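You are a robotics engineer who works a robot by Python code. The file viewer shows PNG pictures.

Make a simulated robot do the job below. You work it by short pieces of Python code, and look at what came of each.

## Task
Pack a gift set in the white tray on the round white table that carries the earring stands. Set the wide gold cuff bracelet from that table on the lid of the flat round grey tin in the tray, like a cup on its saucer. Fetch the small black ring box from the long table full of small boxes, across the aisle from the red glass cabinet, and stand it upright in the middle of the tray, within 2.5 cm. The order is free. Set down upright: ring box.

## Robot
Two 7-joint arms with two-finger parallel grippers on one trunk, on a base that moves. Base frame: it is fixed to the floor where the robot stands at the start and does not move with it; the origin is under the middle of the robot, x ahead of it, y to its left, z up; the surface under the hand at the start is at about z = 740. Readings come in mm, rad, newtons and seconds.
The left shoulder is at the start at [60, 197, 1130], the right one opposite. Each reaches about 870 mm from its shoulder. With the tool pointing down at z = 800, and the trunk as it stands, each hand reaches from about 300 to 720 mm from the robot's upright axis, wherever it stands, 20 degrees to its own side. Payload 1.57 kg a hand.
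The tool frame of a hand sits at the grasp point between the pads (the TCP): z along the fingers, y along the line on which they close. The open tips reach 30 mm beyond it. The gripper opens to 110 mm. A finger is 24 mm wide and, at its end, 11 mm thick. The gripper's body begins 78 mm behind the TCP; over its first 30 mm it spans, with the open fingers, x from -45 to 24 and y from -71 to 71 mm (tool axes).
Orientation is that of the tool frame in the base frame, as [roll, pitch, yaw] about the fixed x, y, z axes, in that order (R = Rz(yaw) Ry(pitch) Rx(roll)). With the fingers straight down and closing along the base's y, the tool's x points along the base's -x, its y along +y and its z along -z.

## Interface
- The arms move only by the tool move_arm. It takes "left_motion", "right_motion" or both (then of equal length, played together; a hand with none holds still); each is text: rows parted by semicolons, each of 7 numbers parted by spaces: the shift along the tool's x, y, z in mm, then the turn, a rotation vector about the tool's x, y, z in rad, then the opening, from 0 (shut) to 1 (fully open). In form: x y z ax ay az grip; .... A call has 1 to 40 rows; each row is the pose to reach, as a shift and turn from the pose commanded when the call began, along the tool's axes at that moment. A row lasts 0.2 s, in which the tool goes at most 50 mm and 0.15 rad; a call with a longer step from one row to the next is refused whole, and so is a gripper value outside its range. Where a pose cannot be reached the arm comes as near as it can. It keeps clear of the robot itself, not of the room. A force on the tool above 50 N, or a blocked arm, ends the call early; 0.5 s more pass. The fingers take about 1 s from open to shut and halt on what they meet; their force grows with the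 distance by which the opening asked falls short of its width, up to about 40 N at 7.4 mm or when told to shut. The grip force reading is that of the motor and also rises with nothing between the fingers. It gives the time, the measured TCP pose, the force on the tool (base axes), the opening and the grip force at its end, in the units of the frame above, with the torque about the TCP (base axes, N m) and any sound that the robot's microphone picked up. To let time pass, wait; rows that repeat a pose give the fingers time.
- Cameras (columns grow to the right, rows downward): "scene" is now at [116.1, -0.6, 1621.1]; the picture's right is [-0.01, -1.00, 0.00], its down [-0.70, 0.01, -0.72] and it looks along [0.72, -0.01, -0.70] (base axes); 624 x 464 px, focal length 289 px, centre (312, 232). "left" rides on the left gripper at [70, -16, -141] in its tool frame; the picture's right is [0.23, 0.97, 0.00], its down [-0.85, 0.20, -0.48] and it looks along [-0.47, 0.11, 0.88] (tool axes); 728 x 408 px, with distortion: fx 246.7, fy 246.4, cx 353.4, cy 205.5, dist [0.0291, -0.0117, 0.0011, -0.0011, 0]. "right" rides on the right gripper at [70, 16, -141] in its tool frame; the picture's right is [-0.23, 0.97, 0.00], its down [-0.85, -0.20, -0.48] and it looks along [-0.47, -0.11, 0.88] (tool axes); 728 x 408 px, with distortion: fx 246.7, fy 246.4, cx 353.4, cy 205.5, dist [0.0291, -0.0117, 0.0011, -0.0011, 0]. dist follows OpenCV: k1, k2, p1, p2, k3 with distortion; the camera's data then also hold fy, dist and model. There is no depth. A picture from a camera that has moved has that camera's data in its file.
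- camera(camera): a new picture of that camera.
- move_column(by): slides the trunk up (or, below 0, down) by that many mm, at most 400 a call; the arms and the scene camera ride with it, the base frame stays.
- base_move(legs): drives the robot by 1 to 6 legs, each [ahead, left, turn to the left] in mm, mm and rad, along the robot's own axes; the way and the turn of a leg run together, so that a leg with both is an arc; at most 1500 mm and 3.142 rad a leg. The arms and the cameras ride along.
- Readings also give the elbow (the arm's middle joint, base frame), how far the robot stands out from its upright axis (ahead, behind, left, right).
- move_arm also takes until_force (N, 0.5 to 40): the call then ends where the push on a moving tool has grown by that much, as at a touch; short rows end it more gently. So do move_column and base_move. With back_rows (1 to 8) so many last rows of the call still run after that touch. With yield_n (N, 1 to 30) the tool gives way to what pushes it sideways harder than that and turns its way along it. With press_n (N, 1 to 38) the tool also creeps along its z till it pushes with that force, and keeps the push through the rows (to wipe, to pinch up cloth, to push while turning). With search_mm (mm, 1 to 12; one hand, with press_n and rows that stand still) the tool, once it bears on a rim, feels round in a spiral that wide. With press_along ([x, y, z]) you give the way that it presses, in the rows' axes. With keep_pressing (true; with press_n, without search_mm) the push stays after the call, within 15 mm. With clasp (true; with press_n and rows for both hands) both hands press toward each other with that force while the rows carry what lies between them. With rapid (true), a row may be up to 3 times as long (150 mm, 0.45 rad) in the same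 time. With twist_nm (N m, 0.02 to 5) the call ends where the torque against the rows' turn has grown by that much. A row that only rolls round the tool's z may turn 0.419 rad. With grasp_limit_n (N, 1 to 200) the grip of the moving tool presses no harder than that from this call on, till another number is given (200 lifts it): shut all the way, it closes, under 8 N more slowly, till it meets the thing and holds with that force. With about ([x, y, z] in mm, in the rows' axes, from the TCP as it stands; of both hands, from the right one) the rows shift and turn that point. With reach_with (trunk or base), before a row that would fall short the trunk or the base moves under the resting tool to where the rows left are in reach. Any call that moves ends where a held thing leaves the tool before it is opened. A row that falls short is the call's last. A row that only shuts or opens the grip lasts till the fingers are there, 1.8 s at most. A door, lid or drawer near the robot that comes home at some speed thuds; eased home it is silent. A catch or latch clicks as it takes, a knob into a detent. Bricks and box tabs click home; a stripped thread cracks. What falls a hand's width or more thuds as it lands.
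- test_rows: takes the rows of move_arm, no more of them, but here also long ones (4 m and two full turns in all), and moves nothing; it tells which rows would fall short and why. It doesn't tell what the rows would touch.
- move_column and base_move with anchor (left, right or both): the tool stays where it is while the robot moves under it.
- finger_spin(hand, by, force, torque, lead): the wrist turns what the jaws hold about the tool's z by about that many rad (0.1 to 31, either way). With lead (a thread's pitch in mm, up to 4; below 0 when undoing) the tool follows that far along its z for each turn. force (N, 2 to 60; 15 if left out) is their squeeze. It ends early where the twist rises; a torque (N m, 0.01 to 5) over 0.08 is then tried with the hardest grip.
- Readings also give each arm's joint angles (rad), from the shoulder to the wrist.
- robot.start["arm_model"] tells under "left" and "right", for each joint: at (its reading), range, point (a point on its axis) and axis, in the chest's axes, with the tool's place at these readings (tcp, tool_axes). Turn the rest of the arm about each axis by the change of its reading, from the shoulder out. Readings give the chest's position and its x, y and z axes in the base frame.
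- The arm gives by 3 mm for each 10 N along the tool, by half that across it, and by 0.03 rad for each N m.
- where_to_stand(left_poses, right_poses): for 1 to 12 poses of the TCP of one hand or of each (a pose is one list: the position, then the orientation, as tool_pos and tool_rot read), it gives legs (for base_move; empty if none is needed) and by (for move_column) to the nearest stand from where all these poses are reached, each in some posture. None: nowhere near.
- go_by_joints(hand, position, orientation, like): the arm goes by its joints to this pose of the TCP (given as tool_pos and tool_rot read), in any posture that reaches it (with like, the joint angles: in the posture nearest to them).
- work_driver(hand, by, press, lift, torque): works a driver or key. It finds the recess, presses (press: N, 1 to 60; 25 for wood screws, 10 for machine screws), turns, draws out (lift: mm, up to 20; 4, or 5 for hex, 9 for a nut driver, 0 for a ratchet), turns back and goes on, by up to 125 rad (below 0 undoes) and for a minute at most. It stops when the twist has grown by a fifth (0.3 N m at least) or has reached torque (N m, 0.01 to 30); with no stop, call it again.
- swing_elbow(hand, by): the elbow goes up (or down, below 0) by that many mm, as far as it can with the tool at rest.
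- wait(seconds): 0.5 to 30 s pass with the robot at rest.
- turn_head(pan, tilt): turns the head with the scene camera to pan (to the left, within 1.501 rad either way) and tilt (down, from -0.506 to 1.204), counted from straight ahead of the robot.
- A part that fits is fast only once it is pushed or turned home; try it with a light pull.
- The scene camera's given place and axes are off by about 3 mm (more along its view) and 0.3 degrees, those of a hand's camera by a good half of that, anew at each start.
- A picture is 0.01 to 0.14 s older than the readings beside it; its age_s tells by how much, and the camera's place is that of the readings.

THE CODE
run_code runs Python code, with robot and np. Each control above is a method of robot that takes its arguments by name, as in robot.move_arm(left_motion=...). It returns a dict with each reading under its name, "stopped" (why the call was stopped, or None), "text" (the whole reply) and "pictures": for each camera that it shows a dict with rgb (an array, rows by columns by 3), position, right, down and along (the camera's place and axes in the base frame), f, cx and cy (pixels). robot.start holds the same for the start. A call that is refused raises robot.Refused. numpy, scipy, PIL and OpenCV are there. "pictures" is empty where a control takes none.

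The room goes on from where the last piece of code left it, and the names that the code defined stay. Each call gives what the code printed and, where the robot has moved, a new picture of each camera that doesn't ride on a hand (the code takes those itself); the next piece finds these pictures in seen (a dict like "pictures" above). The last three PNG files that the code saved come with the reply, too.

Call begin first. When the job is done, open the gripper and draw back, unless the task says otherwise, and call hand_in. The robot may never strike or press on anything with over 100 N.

Request:
begin()

```text
The code runs in /workdir/runs/start0.
t: 0.0
left_tool_pos: [573.7, 257.2, 941.7]
left_tool_rot: [-3.141, -0.002, 3.14]
left_contact_force: [-0.6, 0.5, 0.2]
left_wrist_torque: [0.02, 0.02, 0.01]
left_grip_width: 109.8
left_gripper_force: 0.1
left_joint angles: [0.082, 0.757, -0.052, 1.408, 0.044, 0.976, -0.145]
left_elbow: [296.4, 219.8, 1331.3]
right_tool_pos: [415.0, -175.4, 963.0]
right_tool_rot: [3.14, -0.003, -3.141]
right_contact_force: [0.9, 1.2, -0.1]
right_wrist_torque: [0.02, -0.02, 0.01]
right_grip_width: 109.9
right_gripper_force: 0.0
right_joint angles: [-0.126, 0.288, -0.072, 2.135, 0.03, 0.717, 0.035]
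right_elbow: [178.6, -182.2, 1416.8]
trunk travel left (down, up): [-625.0, 365.0]
robot x, y, heading: [-1.3, 0.9, -0.001]
stands out: [620.0, 289.0, 328.0, 272.0]
chest position: [2.8, 0.3, 1128.9]
chest axes: [[1.0, 0.0, -0.0024], [0.0, 1.0, -0.0003], [0.0024, 0.0003, 1.0]]
head pan, tilt: [-0.012, 0.768]
at 0 s; pictures: scene
```

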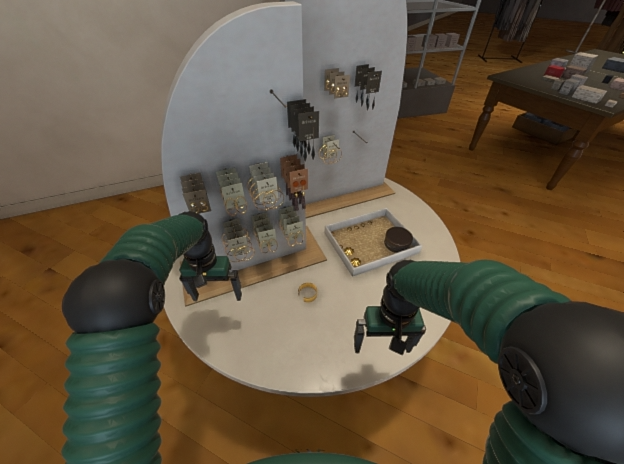

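```python
from PIL import Image
import cv2, json
print({k:(v if k not in('pictures',) else '...') for k,v in robot.start.items()})
def save(p,name,scale=1):
    im=Image.fromarray(p['rgb'])
    if scale!=1: im=im.resize((int(im.width*scale),int(im.height*scale)),Image.LANCZOS)
    im.save(name)
P={}
for c in ['scene','left','right']:
    r=robot.camera(camera=c)
    P[c]=r['pictures'][c]
    print({k:v for k,v in P[c].items() if k!='rgb'})
    save(P[c],c+'.png',2)
```

```text
{'stopped': None, 'text': 't: 0.0\nleft_tool_pos: [573.7, 257.2, 941.7]\nleft_tool_rot: [-3.141, -0.002, 3.14]\nleft_contact_force: [-0.6, 0.5, 0.2]\nleft_wrist_torque: [0.02, 0.02, 0.01]\nleft_grip_width: 109.8\nleft_gripper_force: 0.1\nleft_joint angles: [0.082, 0.757, -0.052, 1.408, 0.044, 0.976, -0.145]\nleft_elbow: [296.4, 219.8, 1331.3]\nright_tool_pos: [415.0, -175.4, 963.0]\nright_tool_rot: [3.14, -0.003, -3.141]\nright_contact_force: [0.9, 1.2, -0.1]\nright_wrist_torque: [0.02, -0.02, 0.01]\nright_grip_width: 109.9\nright_gripper_force: 0.0\nright_joint angles: [-0.126, 0.288, -0.072, 2.135, 0.03, 0.717, 0.035]\nright_elbow: [178.6, -182.2, 1416.8]\ntrunk travel left (down, up): [-625.0, 365.0]\nrobot x, y, heading: [-1.3, 0.9, -0.001]\nstands out: [620.0, 289.0, 328.0, 272.0]\nchest position: [2.8, 0.3, 1128.9]\nchest axes: [[1.0, 0.0, -0.0024], [0.0, 1.0, -0.0003], [0.0024, 0.0003, 1.0]]\nhead pan, tilt: [-0.012, 0.768]', 't': 0.0, 'left_tool_pos': [573.7, 257.2, 941.7], 'left_tool_rot': [-3.141, -0.002, 3.14], 'left_contact_force': [-0.6, 0.5, 0.2], 'left_wrist_torque': [0.02, 0.02, 0.01], 'left_grip_width': 109.8, 'left_gripper_force': 0.1, 'left_joint angles': [0.082, 0.757, -0.052, 1.408, 0.044, 0.976, -0.145], 'left_elbow': [296.4, 219.8, 1331.3], 'right_tool_pos': [415.0, -175.4,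 963.0], 'right_tool_rot': [3.14, -0.003, -3.141], 'right_contact_force': [0.9, 1.2, -0.1], 'right_wrist_torque': [0.02, -0.02, 0.01], 'right_grip_width': 109.9, 'right_gripper_force': 0.0, 'right_joint angles': [-0.126, 0.288, -0.072, 2.135, 0.03, 0.717, 0.035], 'right_elbow': [178.6, -182.2, 1416.8], 'trunk travel left (down, up)': [-625.0, 365.0], 'robot x, y, heading': [-1.3, 0.9, -0.001], 'stands out': [620.0, 289.0, 328.0, 272.0], 'chest position': [2.8, 0.3, 1128.9], 'chest axes': [[1.0, 0.0, -0.0024], [0.0, 1.0, -0.0003], [0.0024, 0.0003, 1.0]], 'head pan, tilt': [-0.012, 0.768], 'pictures': '...', 'arm_model': {'left': {'at': [0.08203, 0.75765, -0.05201, 1.40813, 0.04346, 0.97564, -0.14416], 'range': [[-2.25147, 2.25147], [-0.31416, 2.70526], [-2.56563, 2.56563], [0.03491, 2.56563], [-2.86234, 2.86234], [-2.00713, 2.00713], [-3.00197, 3.00197]], 'point': [[57.5, 196.9, -98.8], [57.2, 196.9, 1.2], [120.9, 202.1, 69.0], [295.0, 218.2, 203.0], [396.1, 231.4, 177.3], [569.0, 256.4, 60.0], [569.2, 256.4, -10.0]], 'axis': [[-0.0024, -0.0003, 1.0], [-0.082, 0.9966, 0.0001], [-0.6831, -0.0561, -0.7281], [-0.1196, 0.9922, 0.0358], [-0.8216, -0.1191, 0.5575], [-0.1437, 0.9896, -0.0002], [-0.0039, -0.0003, 1.0]], 'slides': [False, False, False, False, False, False, False], 'tcp': [569.9, 256.5, -183.0], 'tool_axes': [[-1.0, 0.0, -0.0039], [0.0, 1.0, 0.0003], [0.0039, 0.0003, -1.0]]}, 'right': {'at': [-0.12619, 0.28868, -0.07121, 2.13524, 0.03037, 0.71716, 0.03508], 'range': [[-2.25147, 2.25147], [-0.31416, 2.70526], [-2.56563, 2.56563], [0.03491, 2.56563], [-2.86234, 2.86234], [-2.00713, 2.00713], [-3.00197, 3.00197]], 'point': [[57.5, -197.5, -99.0], [57.2, -197.5, 1.0], [83.3, -194.2, 90.4], [178.3, -184.7, 289.0], [270.2, -180.4, 238.1], [409.0, -175.6, 80.1], [409.2, -175.6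, 10.1]], 'axis': [[0.0024, 0.0003, -1.0], [-0.1258, 0.992, 0.0], [0.2801, 0.0355, 0.9593], [-0.0578, 0.9981, -0.0201], [0.6598, 0.0231, -0.7511], [-0.035, 0.9994, 0.0], [0.0039, 0.0001, -1.0]], 'slides': [False, False, False, False, False, False, False], 'tcp': [409.9, -175.5, -162.9], 'tool_axes': [[-1.0, 0.0001, -0.0039], [0.0001, 1.0, 0.0001], [0.0039, 0.0001, -1.0]]}}}
{'position': array([ 1.1610e+02, -6.0000e-01,  1.6211e+03]), 'right': array([-1.260e-02, -9.999e-01,  3.000e-04]), 'down': array([-0.6962,  0.0086, -0.7178]), 'along': array([ 0.7177, -0.0093, -0.6963]), 'f': 289.1, 'cx': 312.0, 'cy': 232.0, 'age_s': 0.019}
{'position': array([ 503.9,  242.4, 1084.4]), 'right': array([-2.287e-01,  9.735e-01,  4.000e-04]), 'down': array([0.8554, 0.2008, 0.4775]), 'along': array([ 0.4647,  0.1095, -0.8787]), 'f': 246.7, 'cx': 353.4, 'cy': 205.5, 'fy': 246.4, 'dist': array([ 0.0291, -0.0117,  0.0011, -0.0011,  0.    ]), 'model': 'radial', 'age_s': 0.04}
{'position': array([ 346. , -159. , 1104.2]), 'right': array([2.263e-01, 9.740e-01, 7.000e-04]), 'down': array([ 0.8555, -0.199 ,  0.478 ]), 'along': array([ 0.4658, -0.1076, -0.8784]), 'f': 246.7, 'cx': 353.4, 'cy': 205.5, 'fy': 246.4, 'dist': array([ 0.0291, -0.0117,  0.0011, -0.0011,  0.    ]), 'model': 'radial', 'age_s': 0.045}
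at 0 s; pictures: scene.png, left.png, right.png
```

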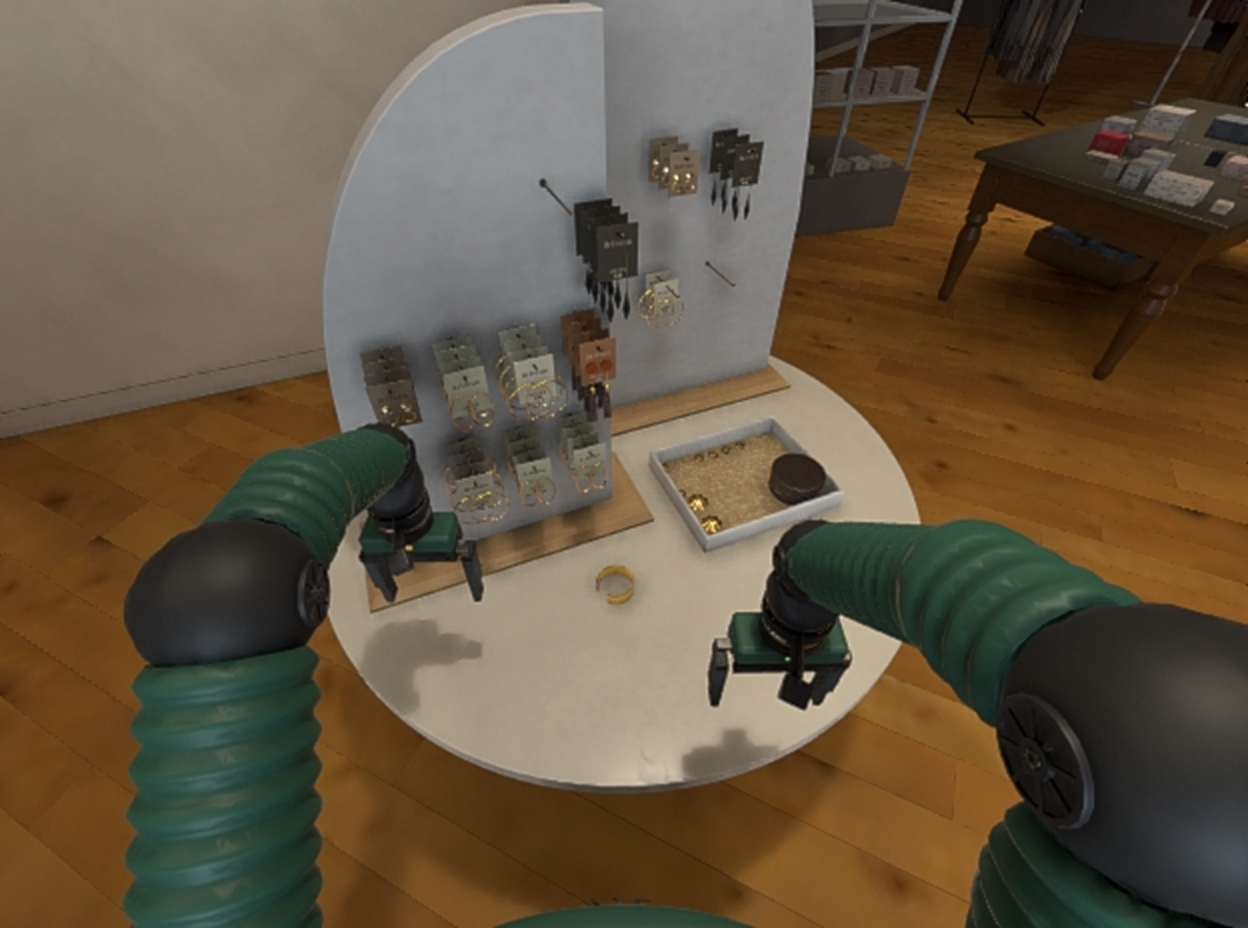

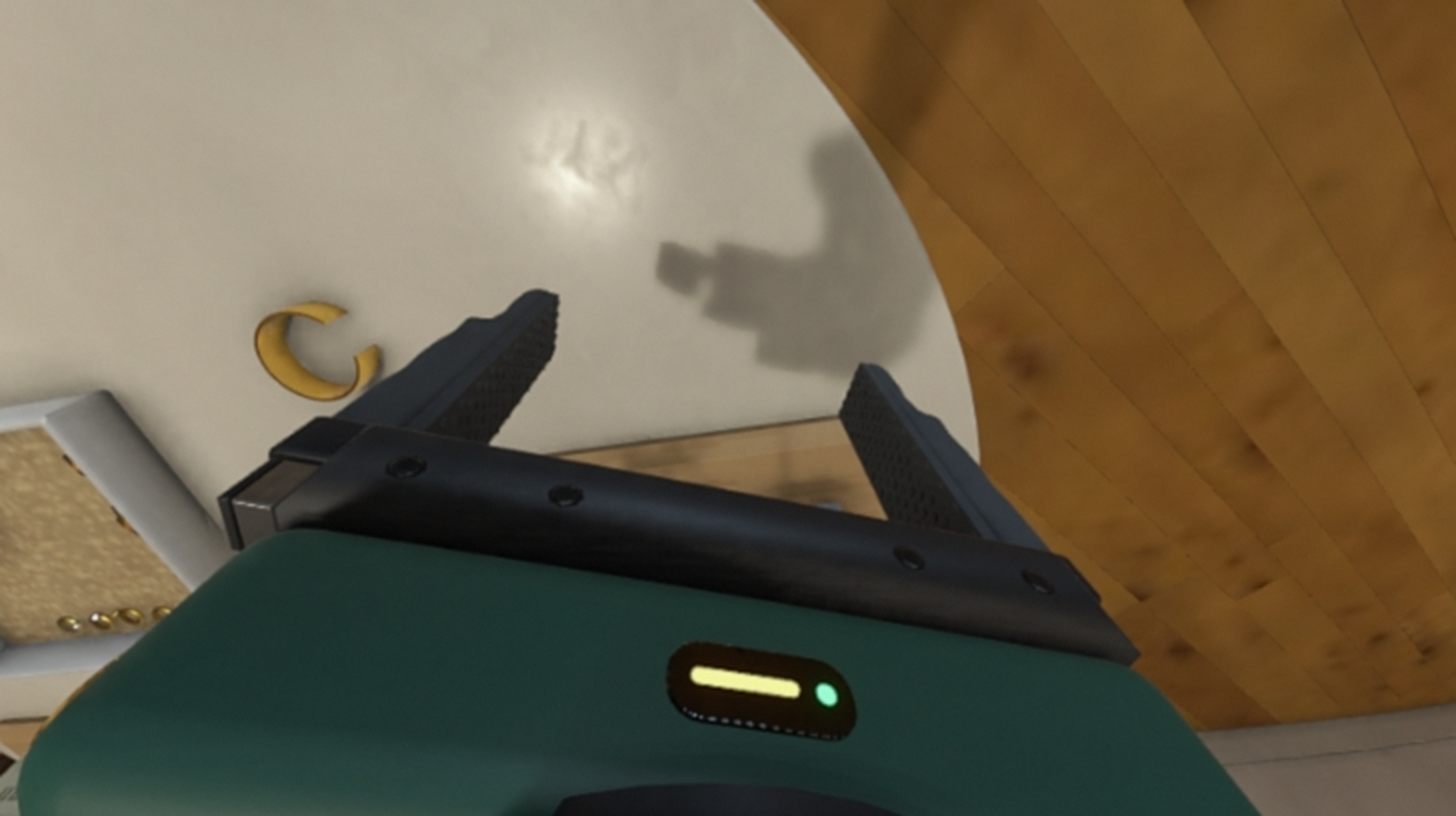

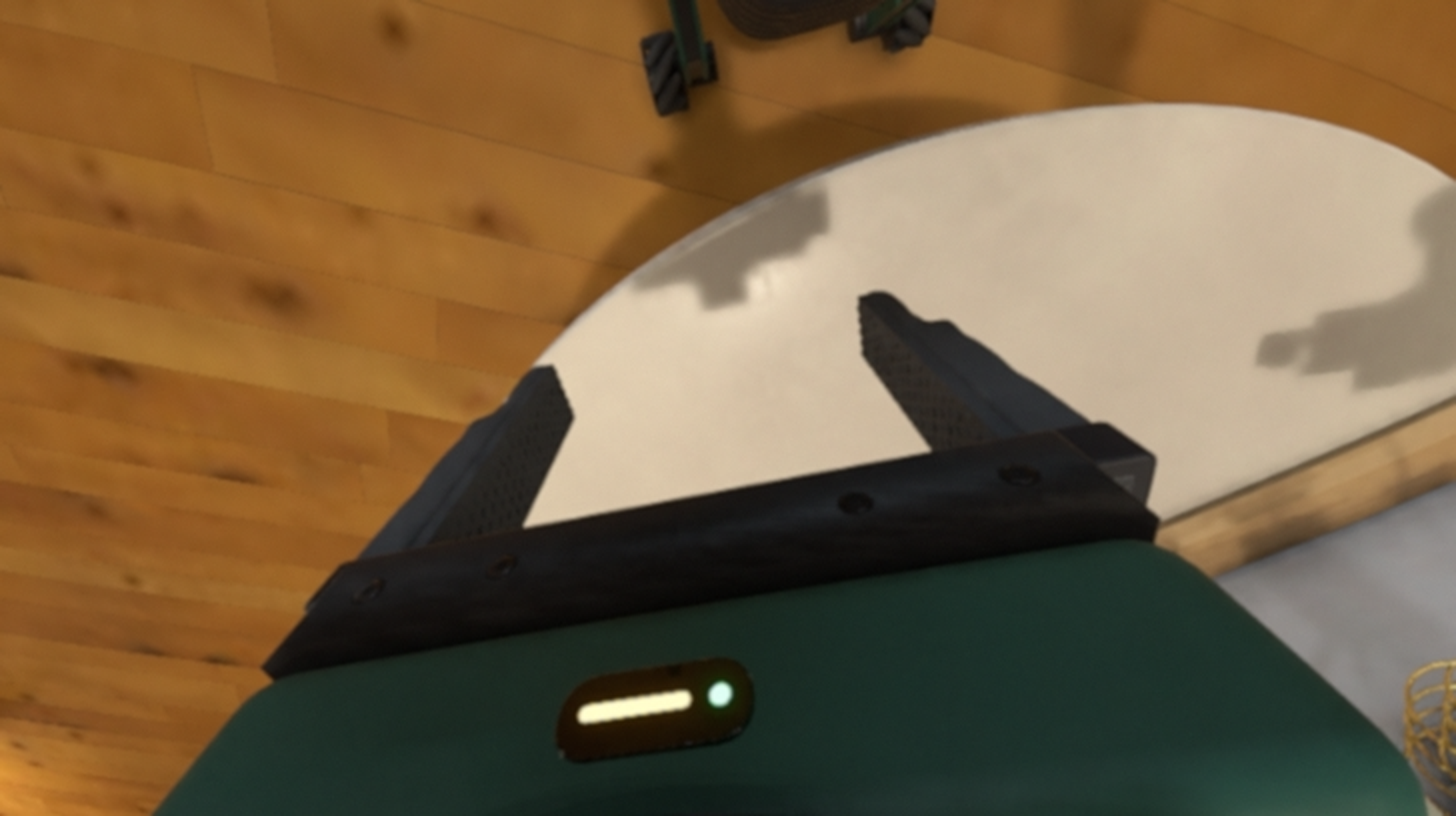

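```python
from scipy.spatial.transform import Rotation as Rot
def ray(p,u,v):
    if 'dist' in p:
        K=np.array([[p['f'],0,p['cx']],[0,p.get('fy',p['f']),p['cy']],[0,0,1.]])
        xy=cv2.undistortPoints(np.array([[[u,v]]],float),K,np.array(p['dist'],float))[0,0]
    else:
        xy=np.array([(u-p['cx'])/p['f'],(v-p['cy'])/p['f']])
    d=np.array(p['along'])+xy[0]*np.array(p['right'])+xy[1]*np.array(p['down'])
    return np.array(p['position'],float), d/np.linalg.norm(d)
def onz(p,u,v,z):
    o,d=ray(p,u,v); return o+d*(z-o[2])/d[2]
def proj(p,X):
    X=np.atleast_2d(np.array(X,float))-np.array(p['position'])
    c=np.stack([X@p['right'],X@p['down'],X@p['along']],1)
    x=c[:,0]/c[:,2]; y=c[:,1]/c[:,2]
    if 'dist' in p:
        k1,k2,p1,p2,k3=p['dist']; r2=x*x+y*y; f=1+k1*r2+k2*r2**2+k3*r2**3
        x,y=x*f+2*p1*x*y+p2*(r2+2*x*x), y*f+p1*(r2+2*y*y)+2*p2*x*y
    return np.stack([x*p['f']+p['cx'],y*p.get('fy',p['f'])+p['cy']],1)
def tri(obs):
    A=np.zeros((3,3));b=np.zeros(3);rs=[]
    for p,u,v in obs:
        o,d=ray(p,u,v);M=np.eye(3)-np.outer(d,d);A+=M;b+=M@o;rs.append((o,d))
    X=np.linalg.solve(A,b)
    return X,[round(float(np.linalg.norm(np.cross(X-o,d))),1) for o,d in rs]
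def crop(p,name,box,scale):
    im=Image.fromarray(p['rgb']).crop(box); im=im.resize((im.width*scale,im.height*scale),Image.BICUBIC); im.save(name)
np.set_printoptions(precision=1,suppress=True)
s=P['scene']
print('cuff',onz(s,307.5,292.5,750),onz(P['left'],158,175,750),tri([(s,307.5,292.5),(P['left'],159,175)]))
print('tin',onz(s,398.5,236,780))
for uv in [(325,227),(387,209),(422,246.5),(353,270)]: print(onz(s,*uv,775))
S0=s
views=[]
for pan,tilt in [(-0.7,0.45),(-1.45,0.45),(1.2,0.45)]:
    robot.turn_head(pan=pan,tilt=tilt)
    p=robot.camera(camera='scene')['pictures']['scene']; views.append(p)
    save(p,f'v{len(views)}.png',2)
```

```text
cuff [704.9   7.7 750. ] [695.8   2.  750. ] (array([694.4,   8. , 759.2]), [3.6, 3.6])
tin [ 955.  -367.9  780. ]
[1018.2  -67.9  775. ]
[1135.2 -357.2  775. ]
[ 899.6 -450.5  775. ]
[ 784.3 -161.1  775. ]
at 6 s; pictures: scene, v1.png, v2.png, v3.png
```

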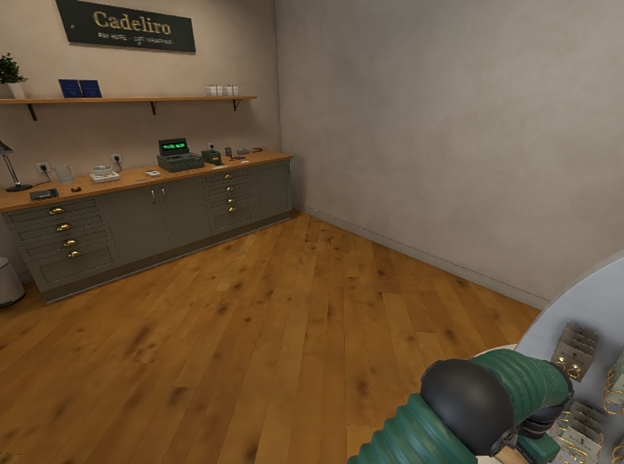

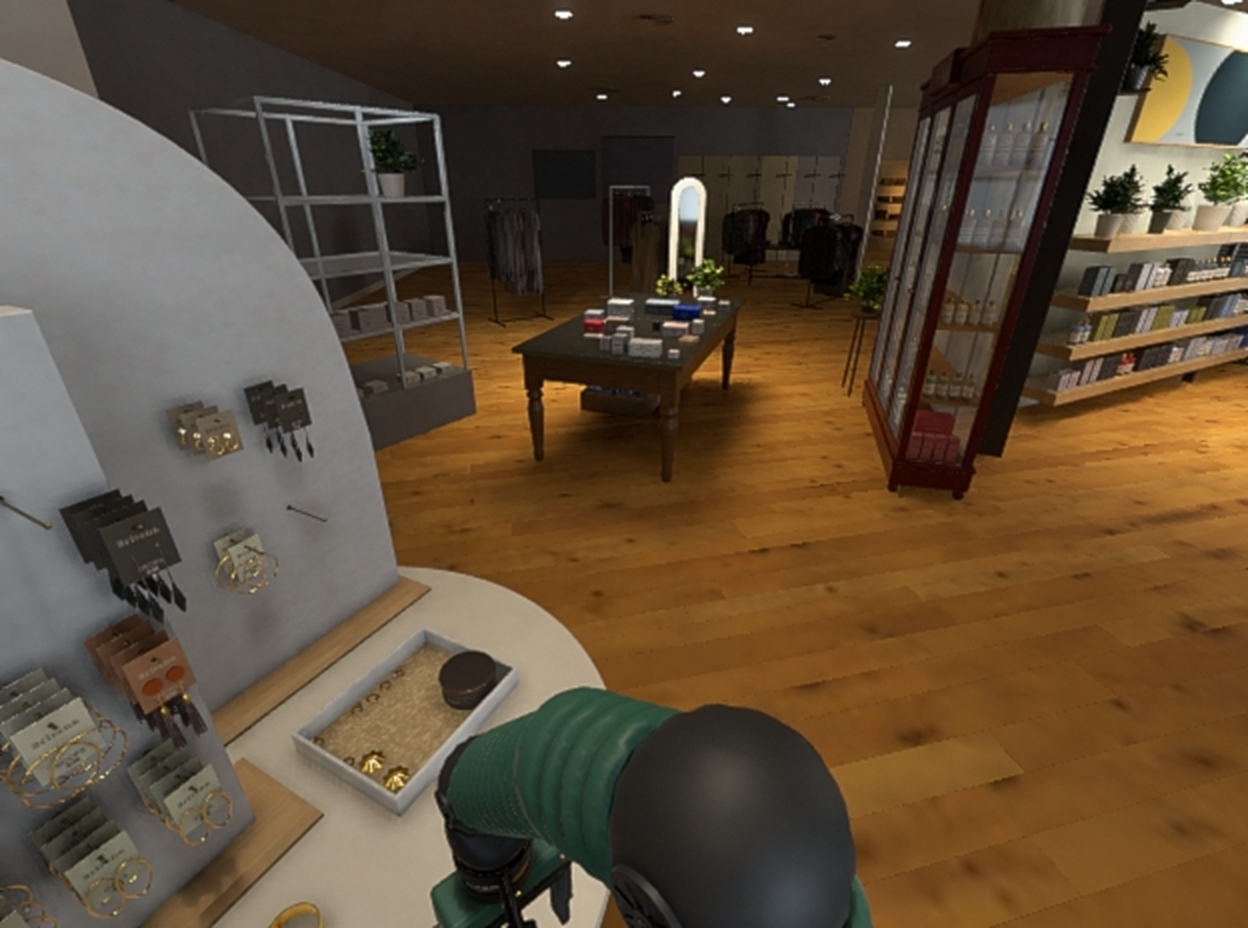

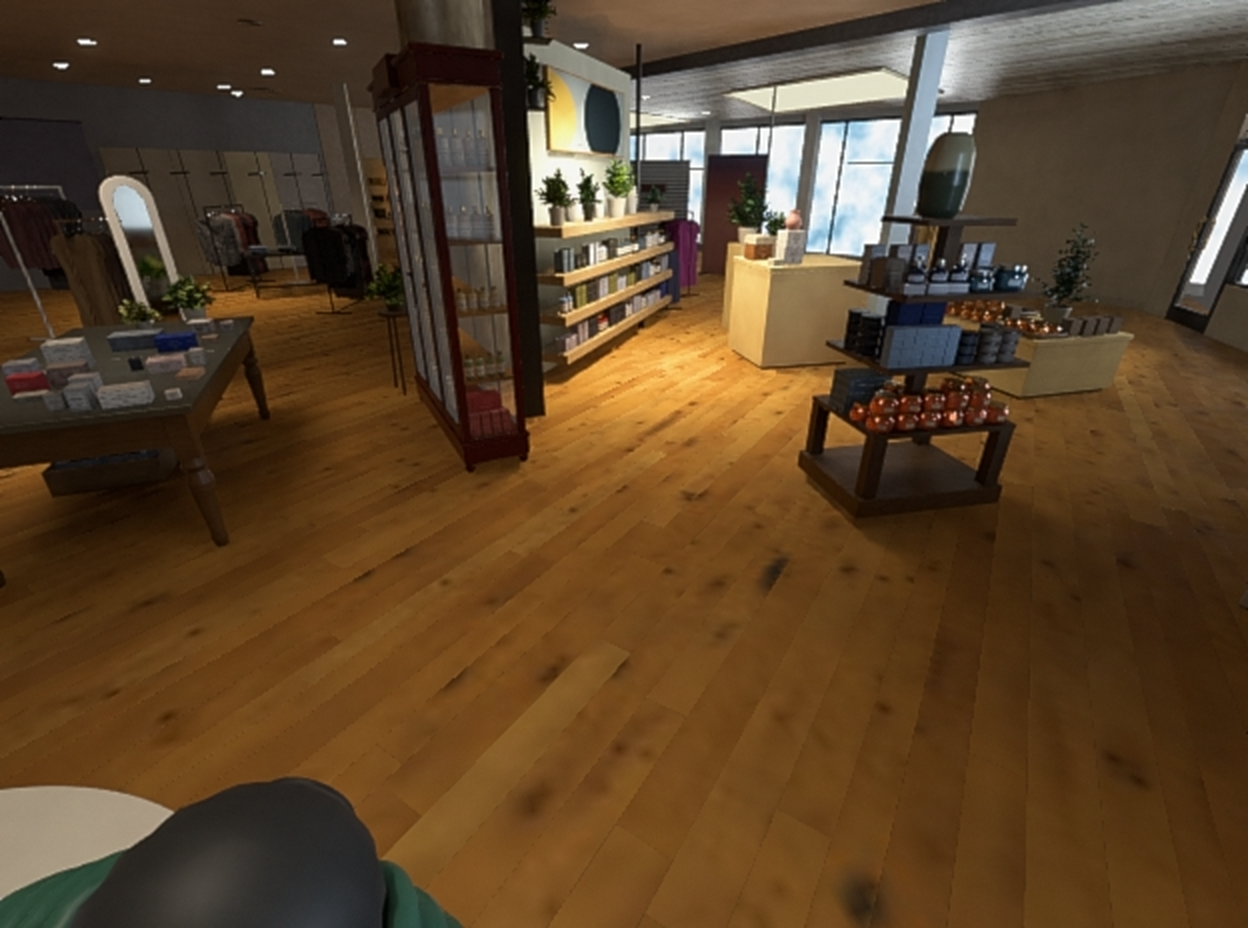

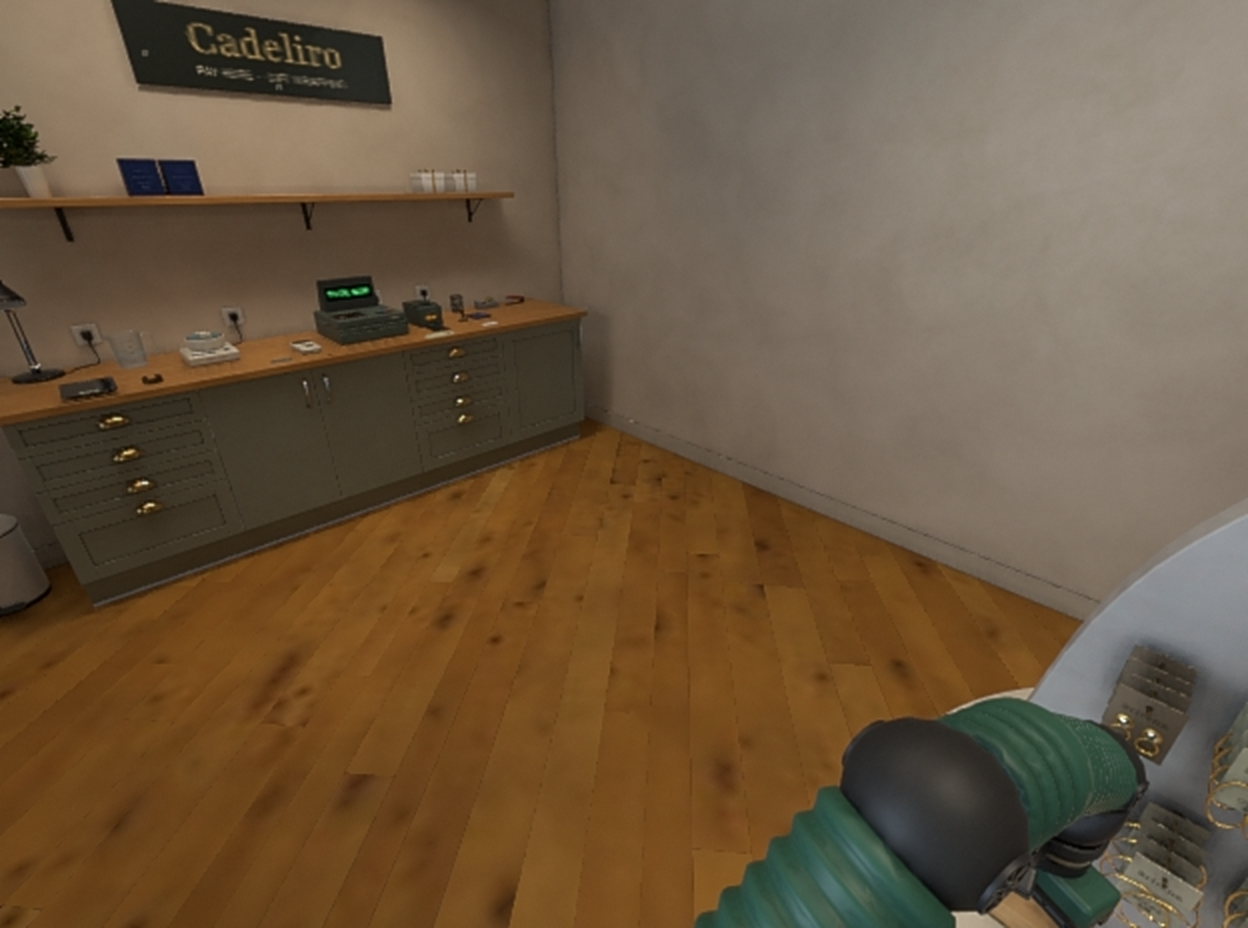

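```python
v1,v2,v3=views
for n,uv in dict(legNL=(539,460),legNR=(667,481),legFR=(726,389),cabL=(892,493),cabR=(958,499),cabFar=(866,408),shelf=(475,413)).items():
    print(n,onz(v1,uv[0]/2,uv[1]/2,0))
for n,uv in dict(legNR=(222,545),legFR=(266,418),cabL=(471,471),cabR=(524,461),stand1=(855,517),stand2=(800,465),stand3=(1000,500)).items():
    print(n,onz(v2,uv[0]/2,uv[1]/2,0))
for z in (740,780,820):
  print(z,[onz(v1,u/2,v/2,z) for u,v in [(513,349),(680,367),(745,300),(657,327)]])
pts=np.array([onz(S0,u/2,v/2,740) for u,v in [(330,630),(400,718),(500,768),(620,787),(750,770),(850,710),(920,520),(880,437),(800,366)]])
print(pts)
A=np.c_[2*pts[:,:2],np.ones(len(pts))];c=np.linalg.lstsq(A,(pts[:,:2]**2).sum(1),rcond=None)[0];print(c[:2],np.sqrt(c[2]+c[0]**2+c[1]**2))
r=robot.turn_head(pan=-0.25,tilt=0.85)
S1=robot.camera(camera='scene')['pictures']['scene']
crop(S1,'a.png',(200,120,400,320),5)
crop(v1,'b.png',(240,120,390,250),7)
```

```text
legNL [ 3120.9 -1857.5     0. ]
legNR [ 2358.6 -2301.      0. ]
legFR [ 3309.6 -3945.1     0. ]
cabL [ 1390.7 -3221.5     0. ]
cabR [ 1107.5 -3447.5     0. ]
cabFar [ 2250.5 -4455.7     0. ]
shelf [ 4192.9 -1938.3     0. ]
legNR [ 2361.4 -2296.3     0. ]
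legFR [ 3333.7 -3966.9     0. ]
cabL [ 1408.9 -3266.4     0. ]
cabR [ 1113.4 -3453.7     0. ]
stand1 [ -899.4 -2978.6     0. ]
stand2 [ -698.2 -3619.      0. ]
stand3 [-1787.  -3282.5     0. ]
740 [array([ 3215.3, -1784.7,   740. ]), array([ 2287.6, -2297.3,   740. ]), array([ 3386.7, -4196.4,   740. ]), array([ 3098.1, -2878.3,   740. ])]
780 [array([ 3078.4, -1708.8,   780. ]), array([ 2191.6, -2198.8,   780. ]), array([ 3242.3, -4014.4,   780. ]), array([ 2966.4, -2754.2,   780. ])]
820 [array([ 2941.5, -1632.8,   820. ]), array([ 2095.5, -2100.3,   820. ]), array([ 3097.9, -3832.4,   820. ]), array([ 2834.7, -2630.2,   820. ])]
[[ 627.9  489.1  740. ]
 [ 479.   331.9  740. ]
 [ 406.9  171.4  740. ]
 [ 380.2    1.3  740. ]
 [ 399.8 -182.9  740. ]
 [ 482.6 -349.4  740. ]
 [ 857.  -599.4  740. ]
 [1106.2 -602.2  740. ]
 [1391.8 -483.9  740. ]]
[995.4  -3.4] 615.9764308232216
at 8 s; pictures: scene, a.png, b.png
```

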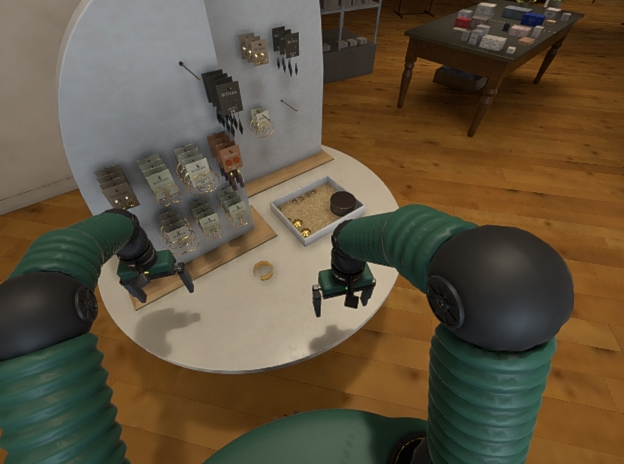

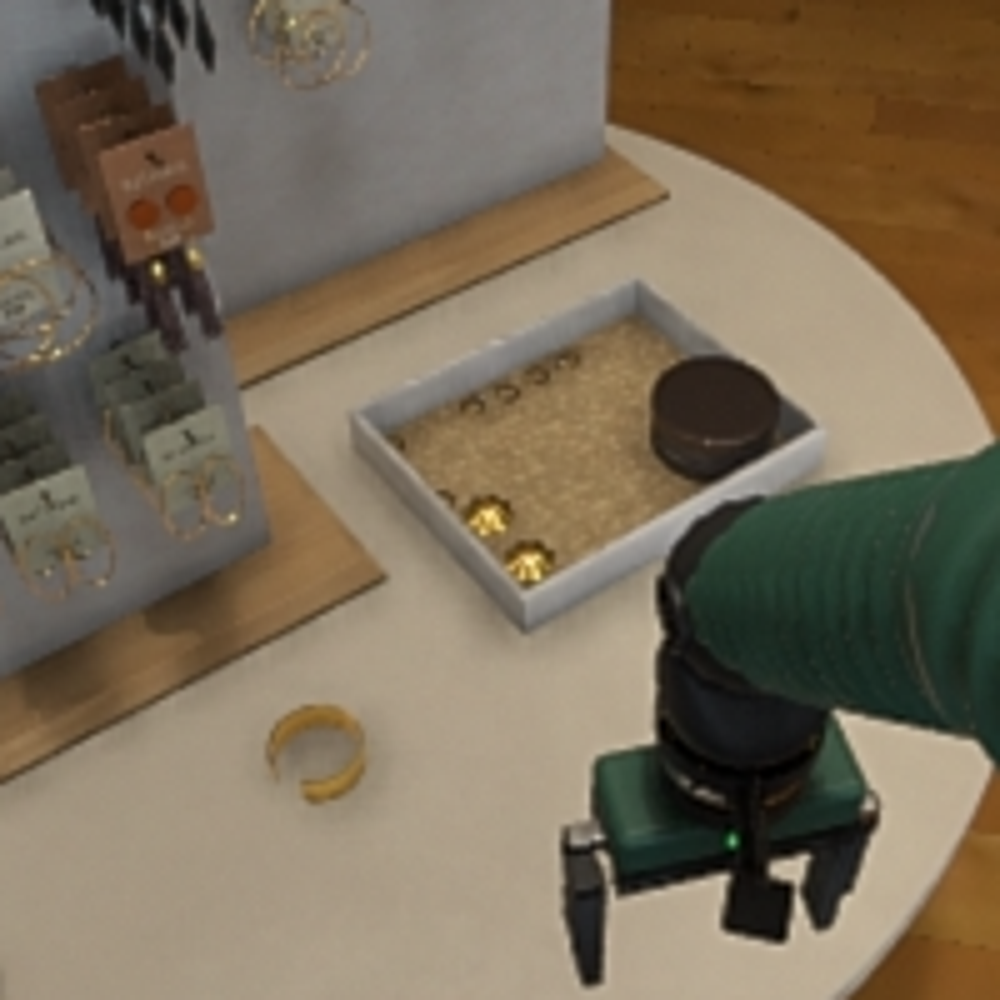

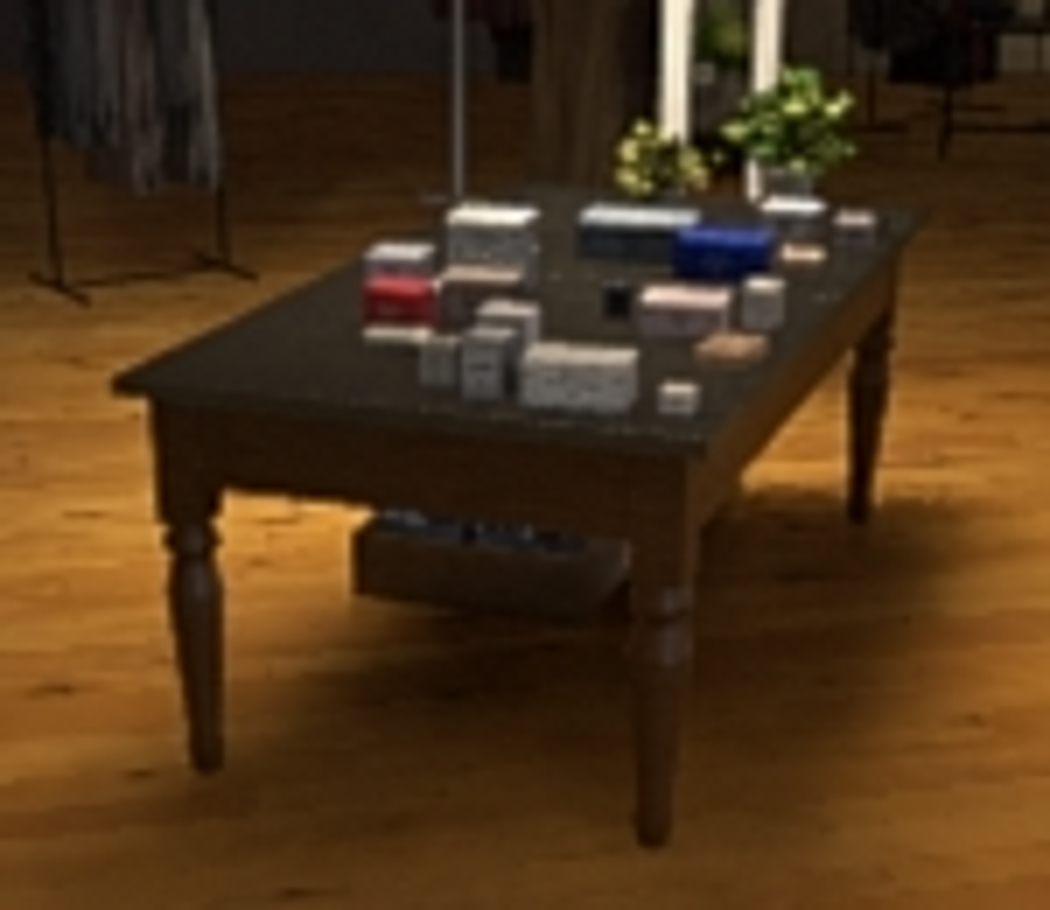

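```python
ST={}
def upd(r):
    ST.update({k:v for k,v in r.items() if k not in('pictures','text')}); return r
upd(robot.wait(seconds=0.5))
def pose(h):
    return np.array(ST[h+'_tool_pos'],float), Rot.from_euler('xyz',ST[h+'_tool_rot']).as_matrix()
def Rdown(yaw=0,tilt=0,roll=0):
    # yaw: heading (rad) of hand; tilt>0: fingers lean forward
    R0=np.diag([-1.,1,-1])
    return Rot.from_euler('z',yaw).as_matrix()@Rot.from_euler('y',-tilt).as_matrix()@Rot.from_euler('x',roll).as_matrix()@R0
G={'left':1.0,'right':1.0}
def rows_to(h,pos=None,R=None,g=None,step=35,astep=0.1,n=None,hold=0):
    p0,R0=pose(h)
    pos=p0 if pos is None else np.array(pos,float)
    d=R0.T@(pos-p0); w=np.zeros(3) if R is None else Rot.from_matrix(R0.T@R).as_rotvec()
    if n is None: n=max(1,int(np.ceil(max(np.linalg.norm(d)/step,np.linalg.norm(w)/astep))))
    g=G[h] if g is None else g
    rows=[list(d*i/n)+list(w*i/n)+[g] for i in range(1,n+1)]
    rows+= [rows[-1]]*hold
    return rows
def txt(rows): return '; '.join(' '.join(f'{x:.4f}' for x in r) for r in rows)
def show(h):
    print(h,'pos',ST[h+'_tool_pos'],'rot',ST[h+'_tool_rot'],'F',ST[h+'_contact_force'],'w',ST[h+'_grip_width'],'gf',ST[h+'_gripper_force'],'elbow',ST[h+'_elbow'],'stopped',ST['stopped'])
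def extra(r):
    known=('t:','left_','right_','trunk travel','robot x','stands out','chest','head pan')
    e=[l for l in r['text'].split('\n') if not l.startswith(known)]
    if e: print('NOTE:',e)
def mv(h,pos=None,R=None,g=None,step=35,astep=0.1,n=None,hold=0,**kw):
    rows=rows_to(h,pos,R,g,step,astep,n,hold)
    if g is not None: G[h]=g
    r=upd(robot.move_arm(**{h+'_motion':txt(rows)},**kw)); show(h); extra(r); return r
def test(h,pos=None,R=None):
    r=robot.test_rows(**{h+'_motion':txt(rows_to(h,pos,R))}); print(r['text']); return r
def cam(c,name=None,scale=2):
    p=robot.camera(camera=c)['pictures'][c]
    if name: save(p,name,scale)
    return p
for uv in [(327,259),(185,305),(305,248),(394,193),(384,178),(308,217)]: print(uv,onz(S0,*uv,745))
test('left',[400,300,1000],Rdown())
test('right',[620,-30,900],Rdown())
test('right',[700,7,770],Rdown())
```

```text
(327, 259) [864.5 -69.9 745. ]
(185, 305) [662.6 430.7 745. ]
(305, 248) [924.9  17.7 745. ]
(394, 193) [1297.2 -430.4  745. ]
(384, 178) [1432.4 -405.7  745. ]
(308, 217) [1118.4    4.8  745. ]
every row is in reach
every row is in reach
right hand would fall short: row 11, 12 (row 11: the arm is stretched; short by 30.0 mm and 0.0 rad; no clear posture reaches the last pose from here; it does with the base 100.0 mm ahead and 0.0 to the left and the trunk moved by -150.0; it does with the tool turned by [0.0, -0.524, 0.0] rad about the base axes; with reach_with the robot looks for a place from which the rows are in reach)
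at 8 s; pictures: scene
```

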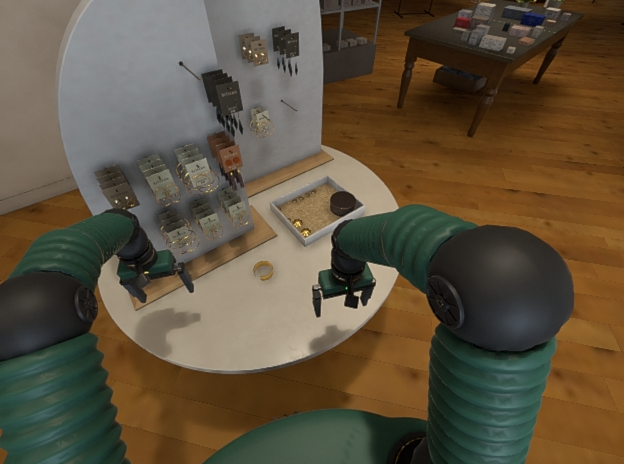

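```python
mv('left',[330,300,1000],Rdown())
mv('right',[620,-20,900],Rdown())
R1=cam('right','a.png')
L1=cam('left','b.png')
```

```text
left pos [330.5, 300.2, 1003.0] rot [-3.141, -0.002, 3.14] F [0.0, -0.7, 1.0] w 109.8 gf 0.0 elbow [99.2, 213.2, 1442.6] stopped None
NOTE: ["left joints allow a turn about the tool's z of: [2.618, -3.316]"]
right pos [619.5, -18.4, 898.9] rot [-3.138, -0.008, 3.141] F [-0.1, 0.6, -0.3] w 109.9 gf 0.1 elbow [335.0, -105.1, 1243.9] stopped None
NOTE: ["right joints allow a turn about the tool's z of: [1.92, -3.665]"]
at 13 s; pictures: scene, a.png, b.png
```

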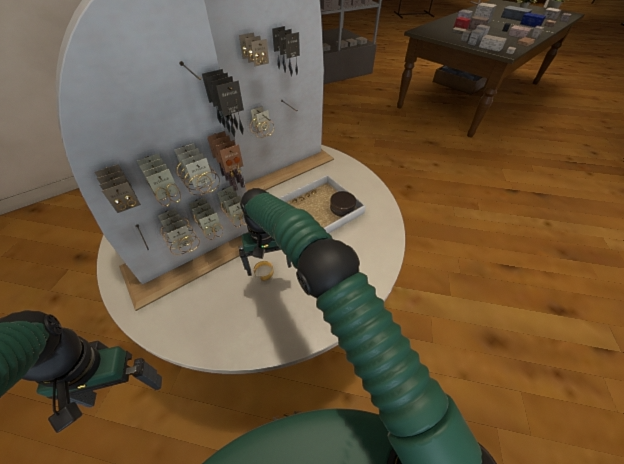

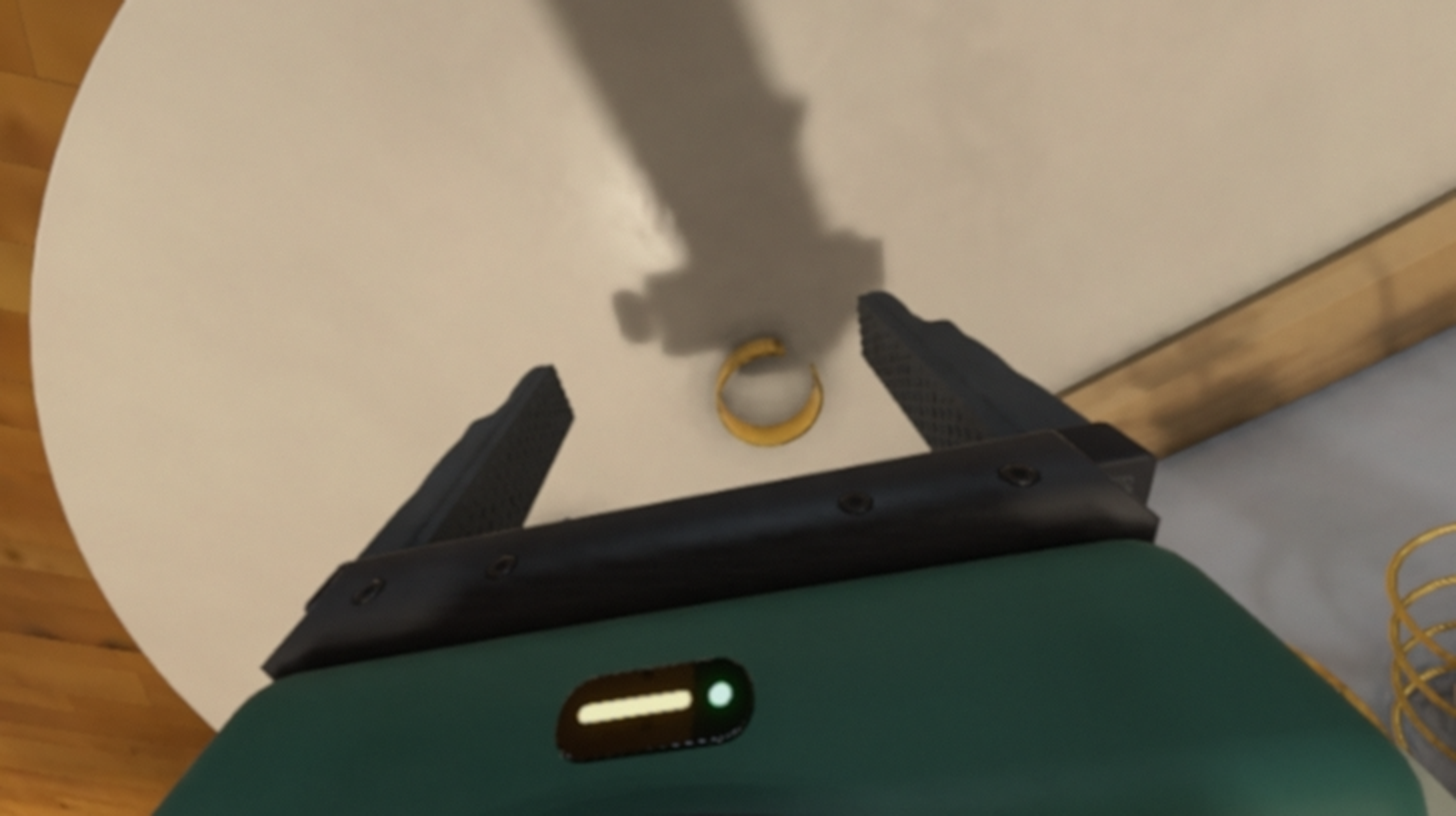

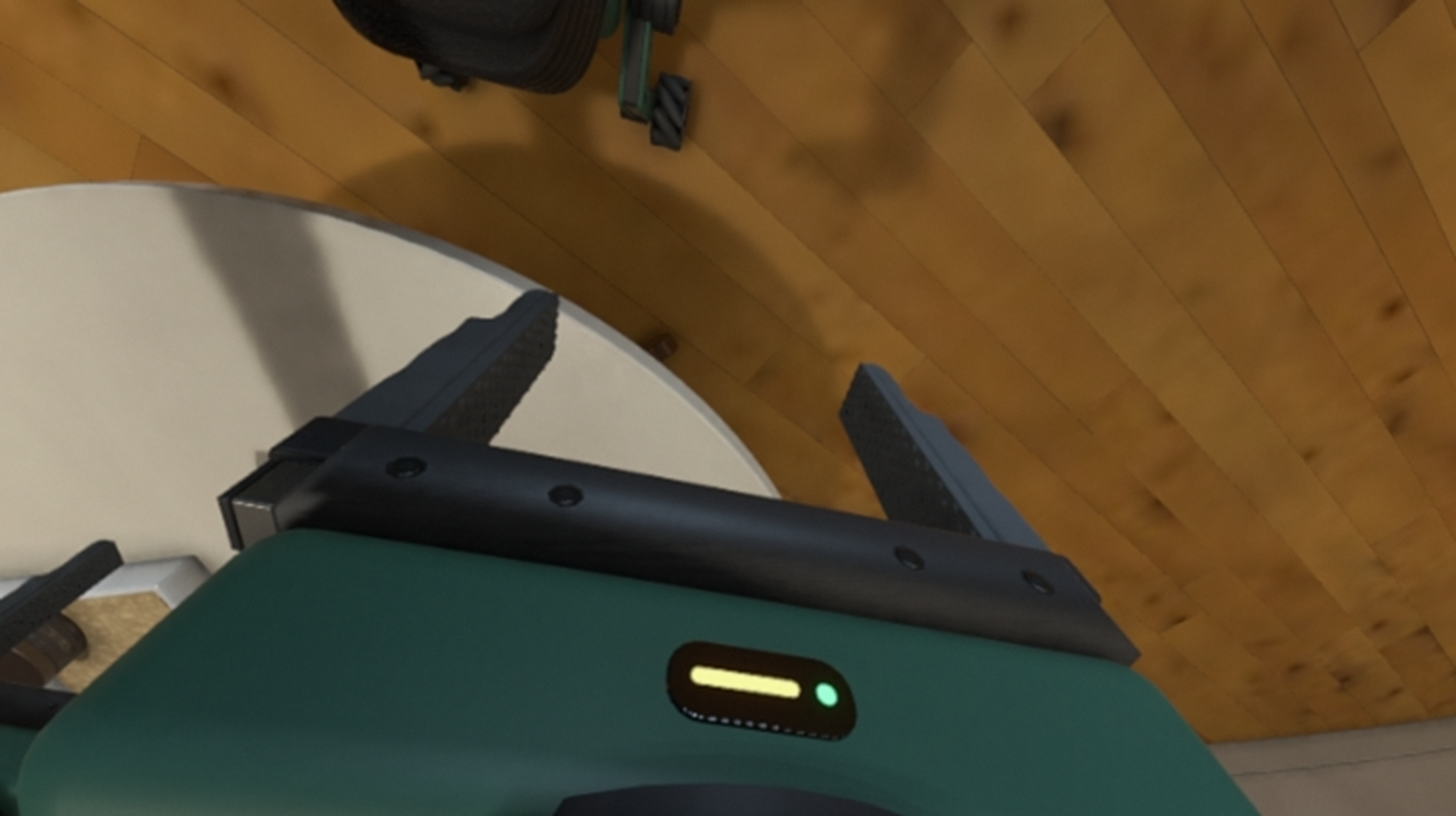

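```python
print('leg',onz(L1,333,172,0),'wheel',onz(L1,333,74,50))
mv('right',[660,-10,850],Rdown())
R2=cam('right')
def multi(items,name,half=45,scale=6):
    ims=[]
    for p,X in items:
        u,v=np.round(proj(p,X)[0]).astype(int)
        box=(u-half,v-half,u+half,v+half); print(box)
        ims.append(np.array(Image.fromarray(p['rgb']).crop(box).resize((2*half*scale,)*2,Image.BICUBIC)))
    Image.fromarray(np.hstack(ims)).save(name)
X=[697,5,755]
multi([(P['left'],X),(R1,X),(R2,X)],'a.png',half=45,scale=6)
save(R2,'b.png',2)
```

```text
leg [706.6 288.5   0. ] wheel [289.7 211.8  50. ]
right pos [660.8, -11.6, 853.5] rot [3.141, 0.013, -3.141] F [-0.3, 0.1, -0.1] w 109.9 gf 0.1 elbow [357.8, -106.5, 1121.2] stopped None
NOTE: ["right joints allow a turn about the tool's z of: [0.0, 0.0]"]
(np.int64(113), np.int64(132), np.int64(203), np.int64(222))
(np.int64(340), np.int64(152), np.int64(430), np.int64(242))
(np.int64(332), np.int64(137), np.int64(422), np.int64(227))
at 14 s; pictures: scene, a.png, b.png
```

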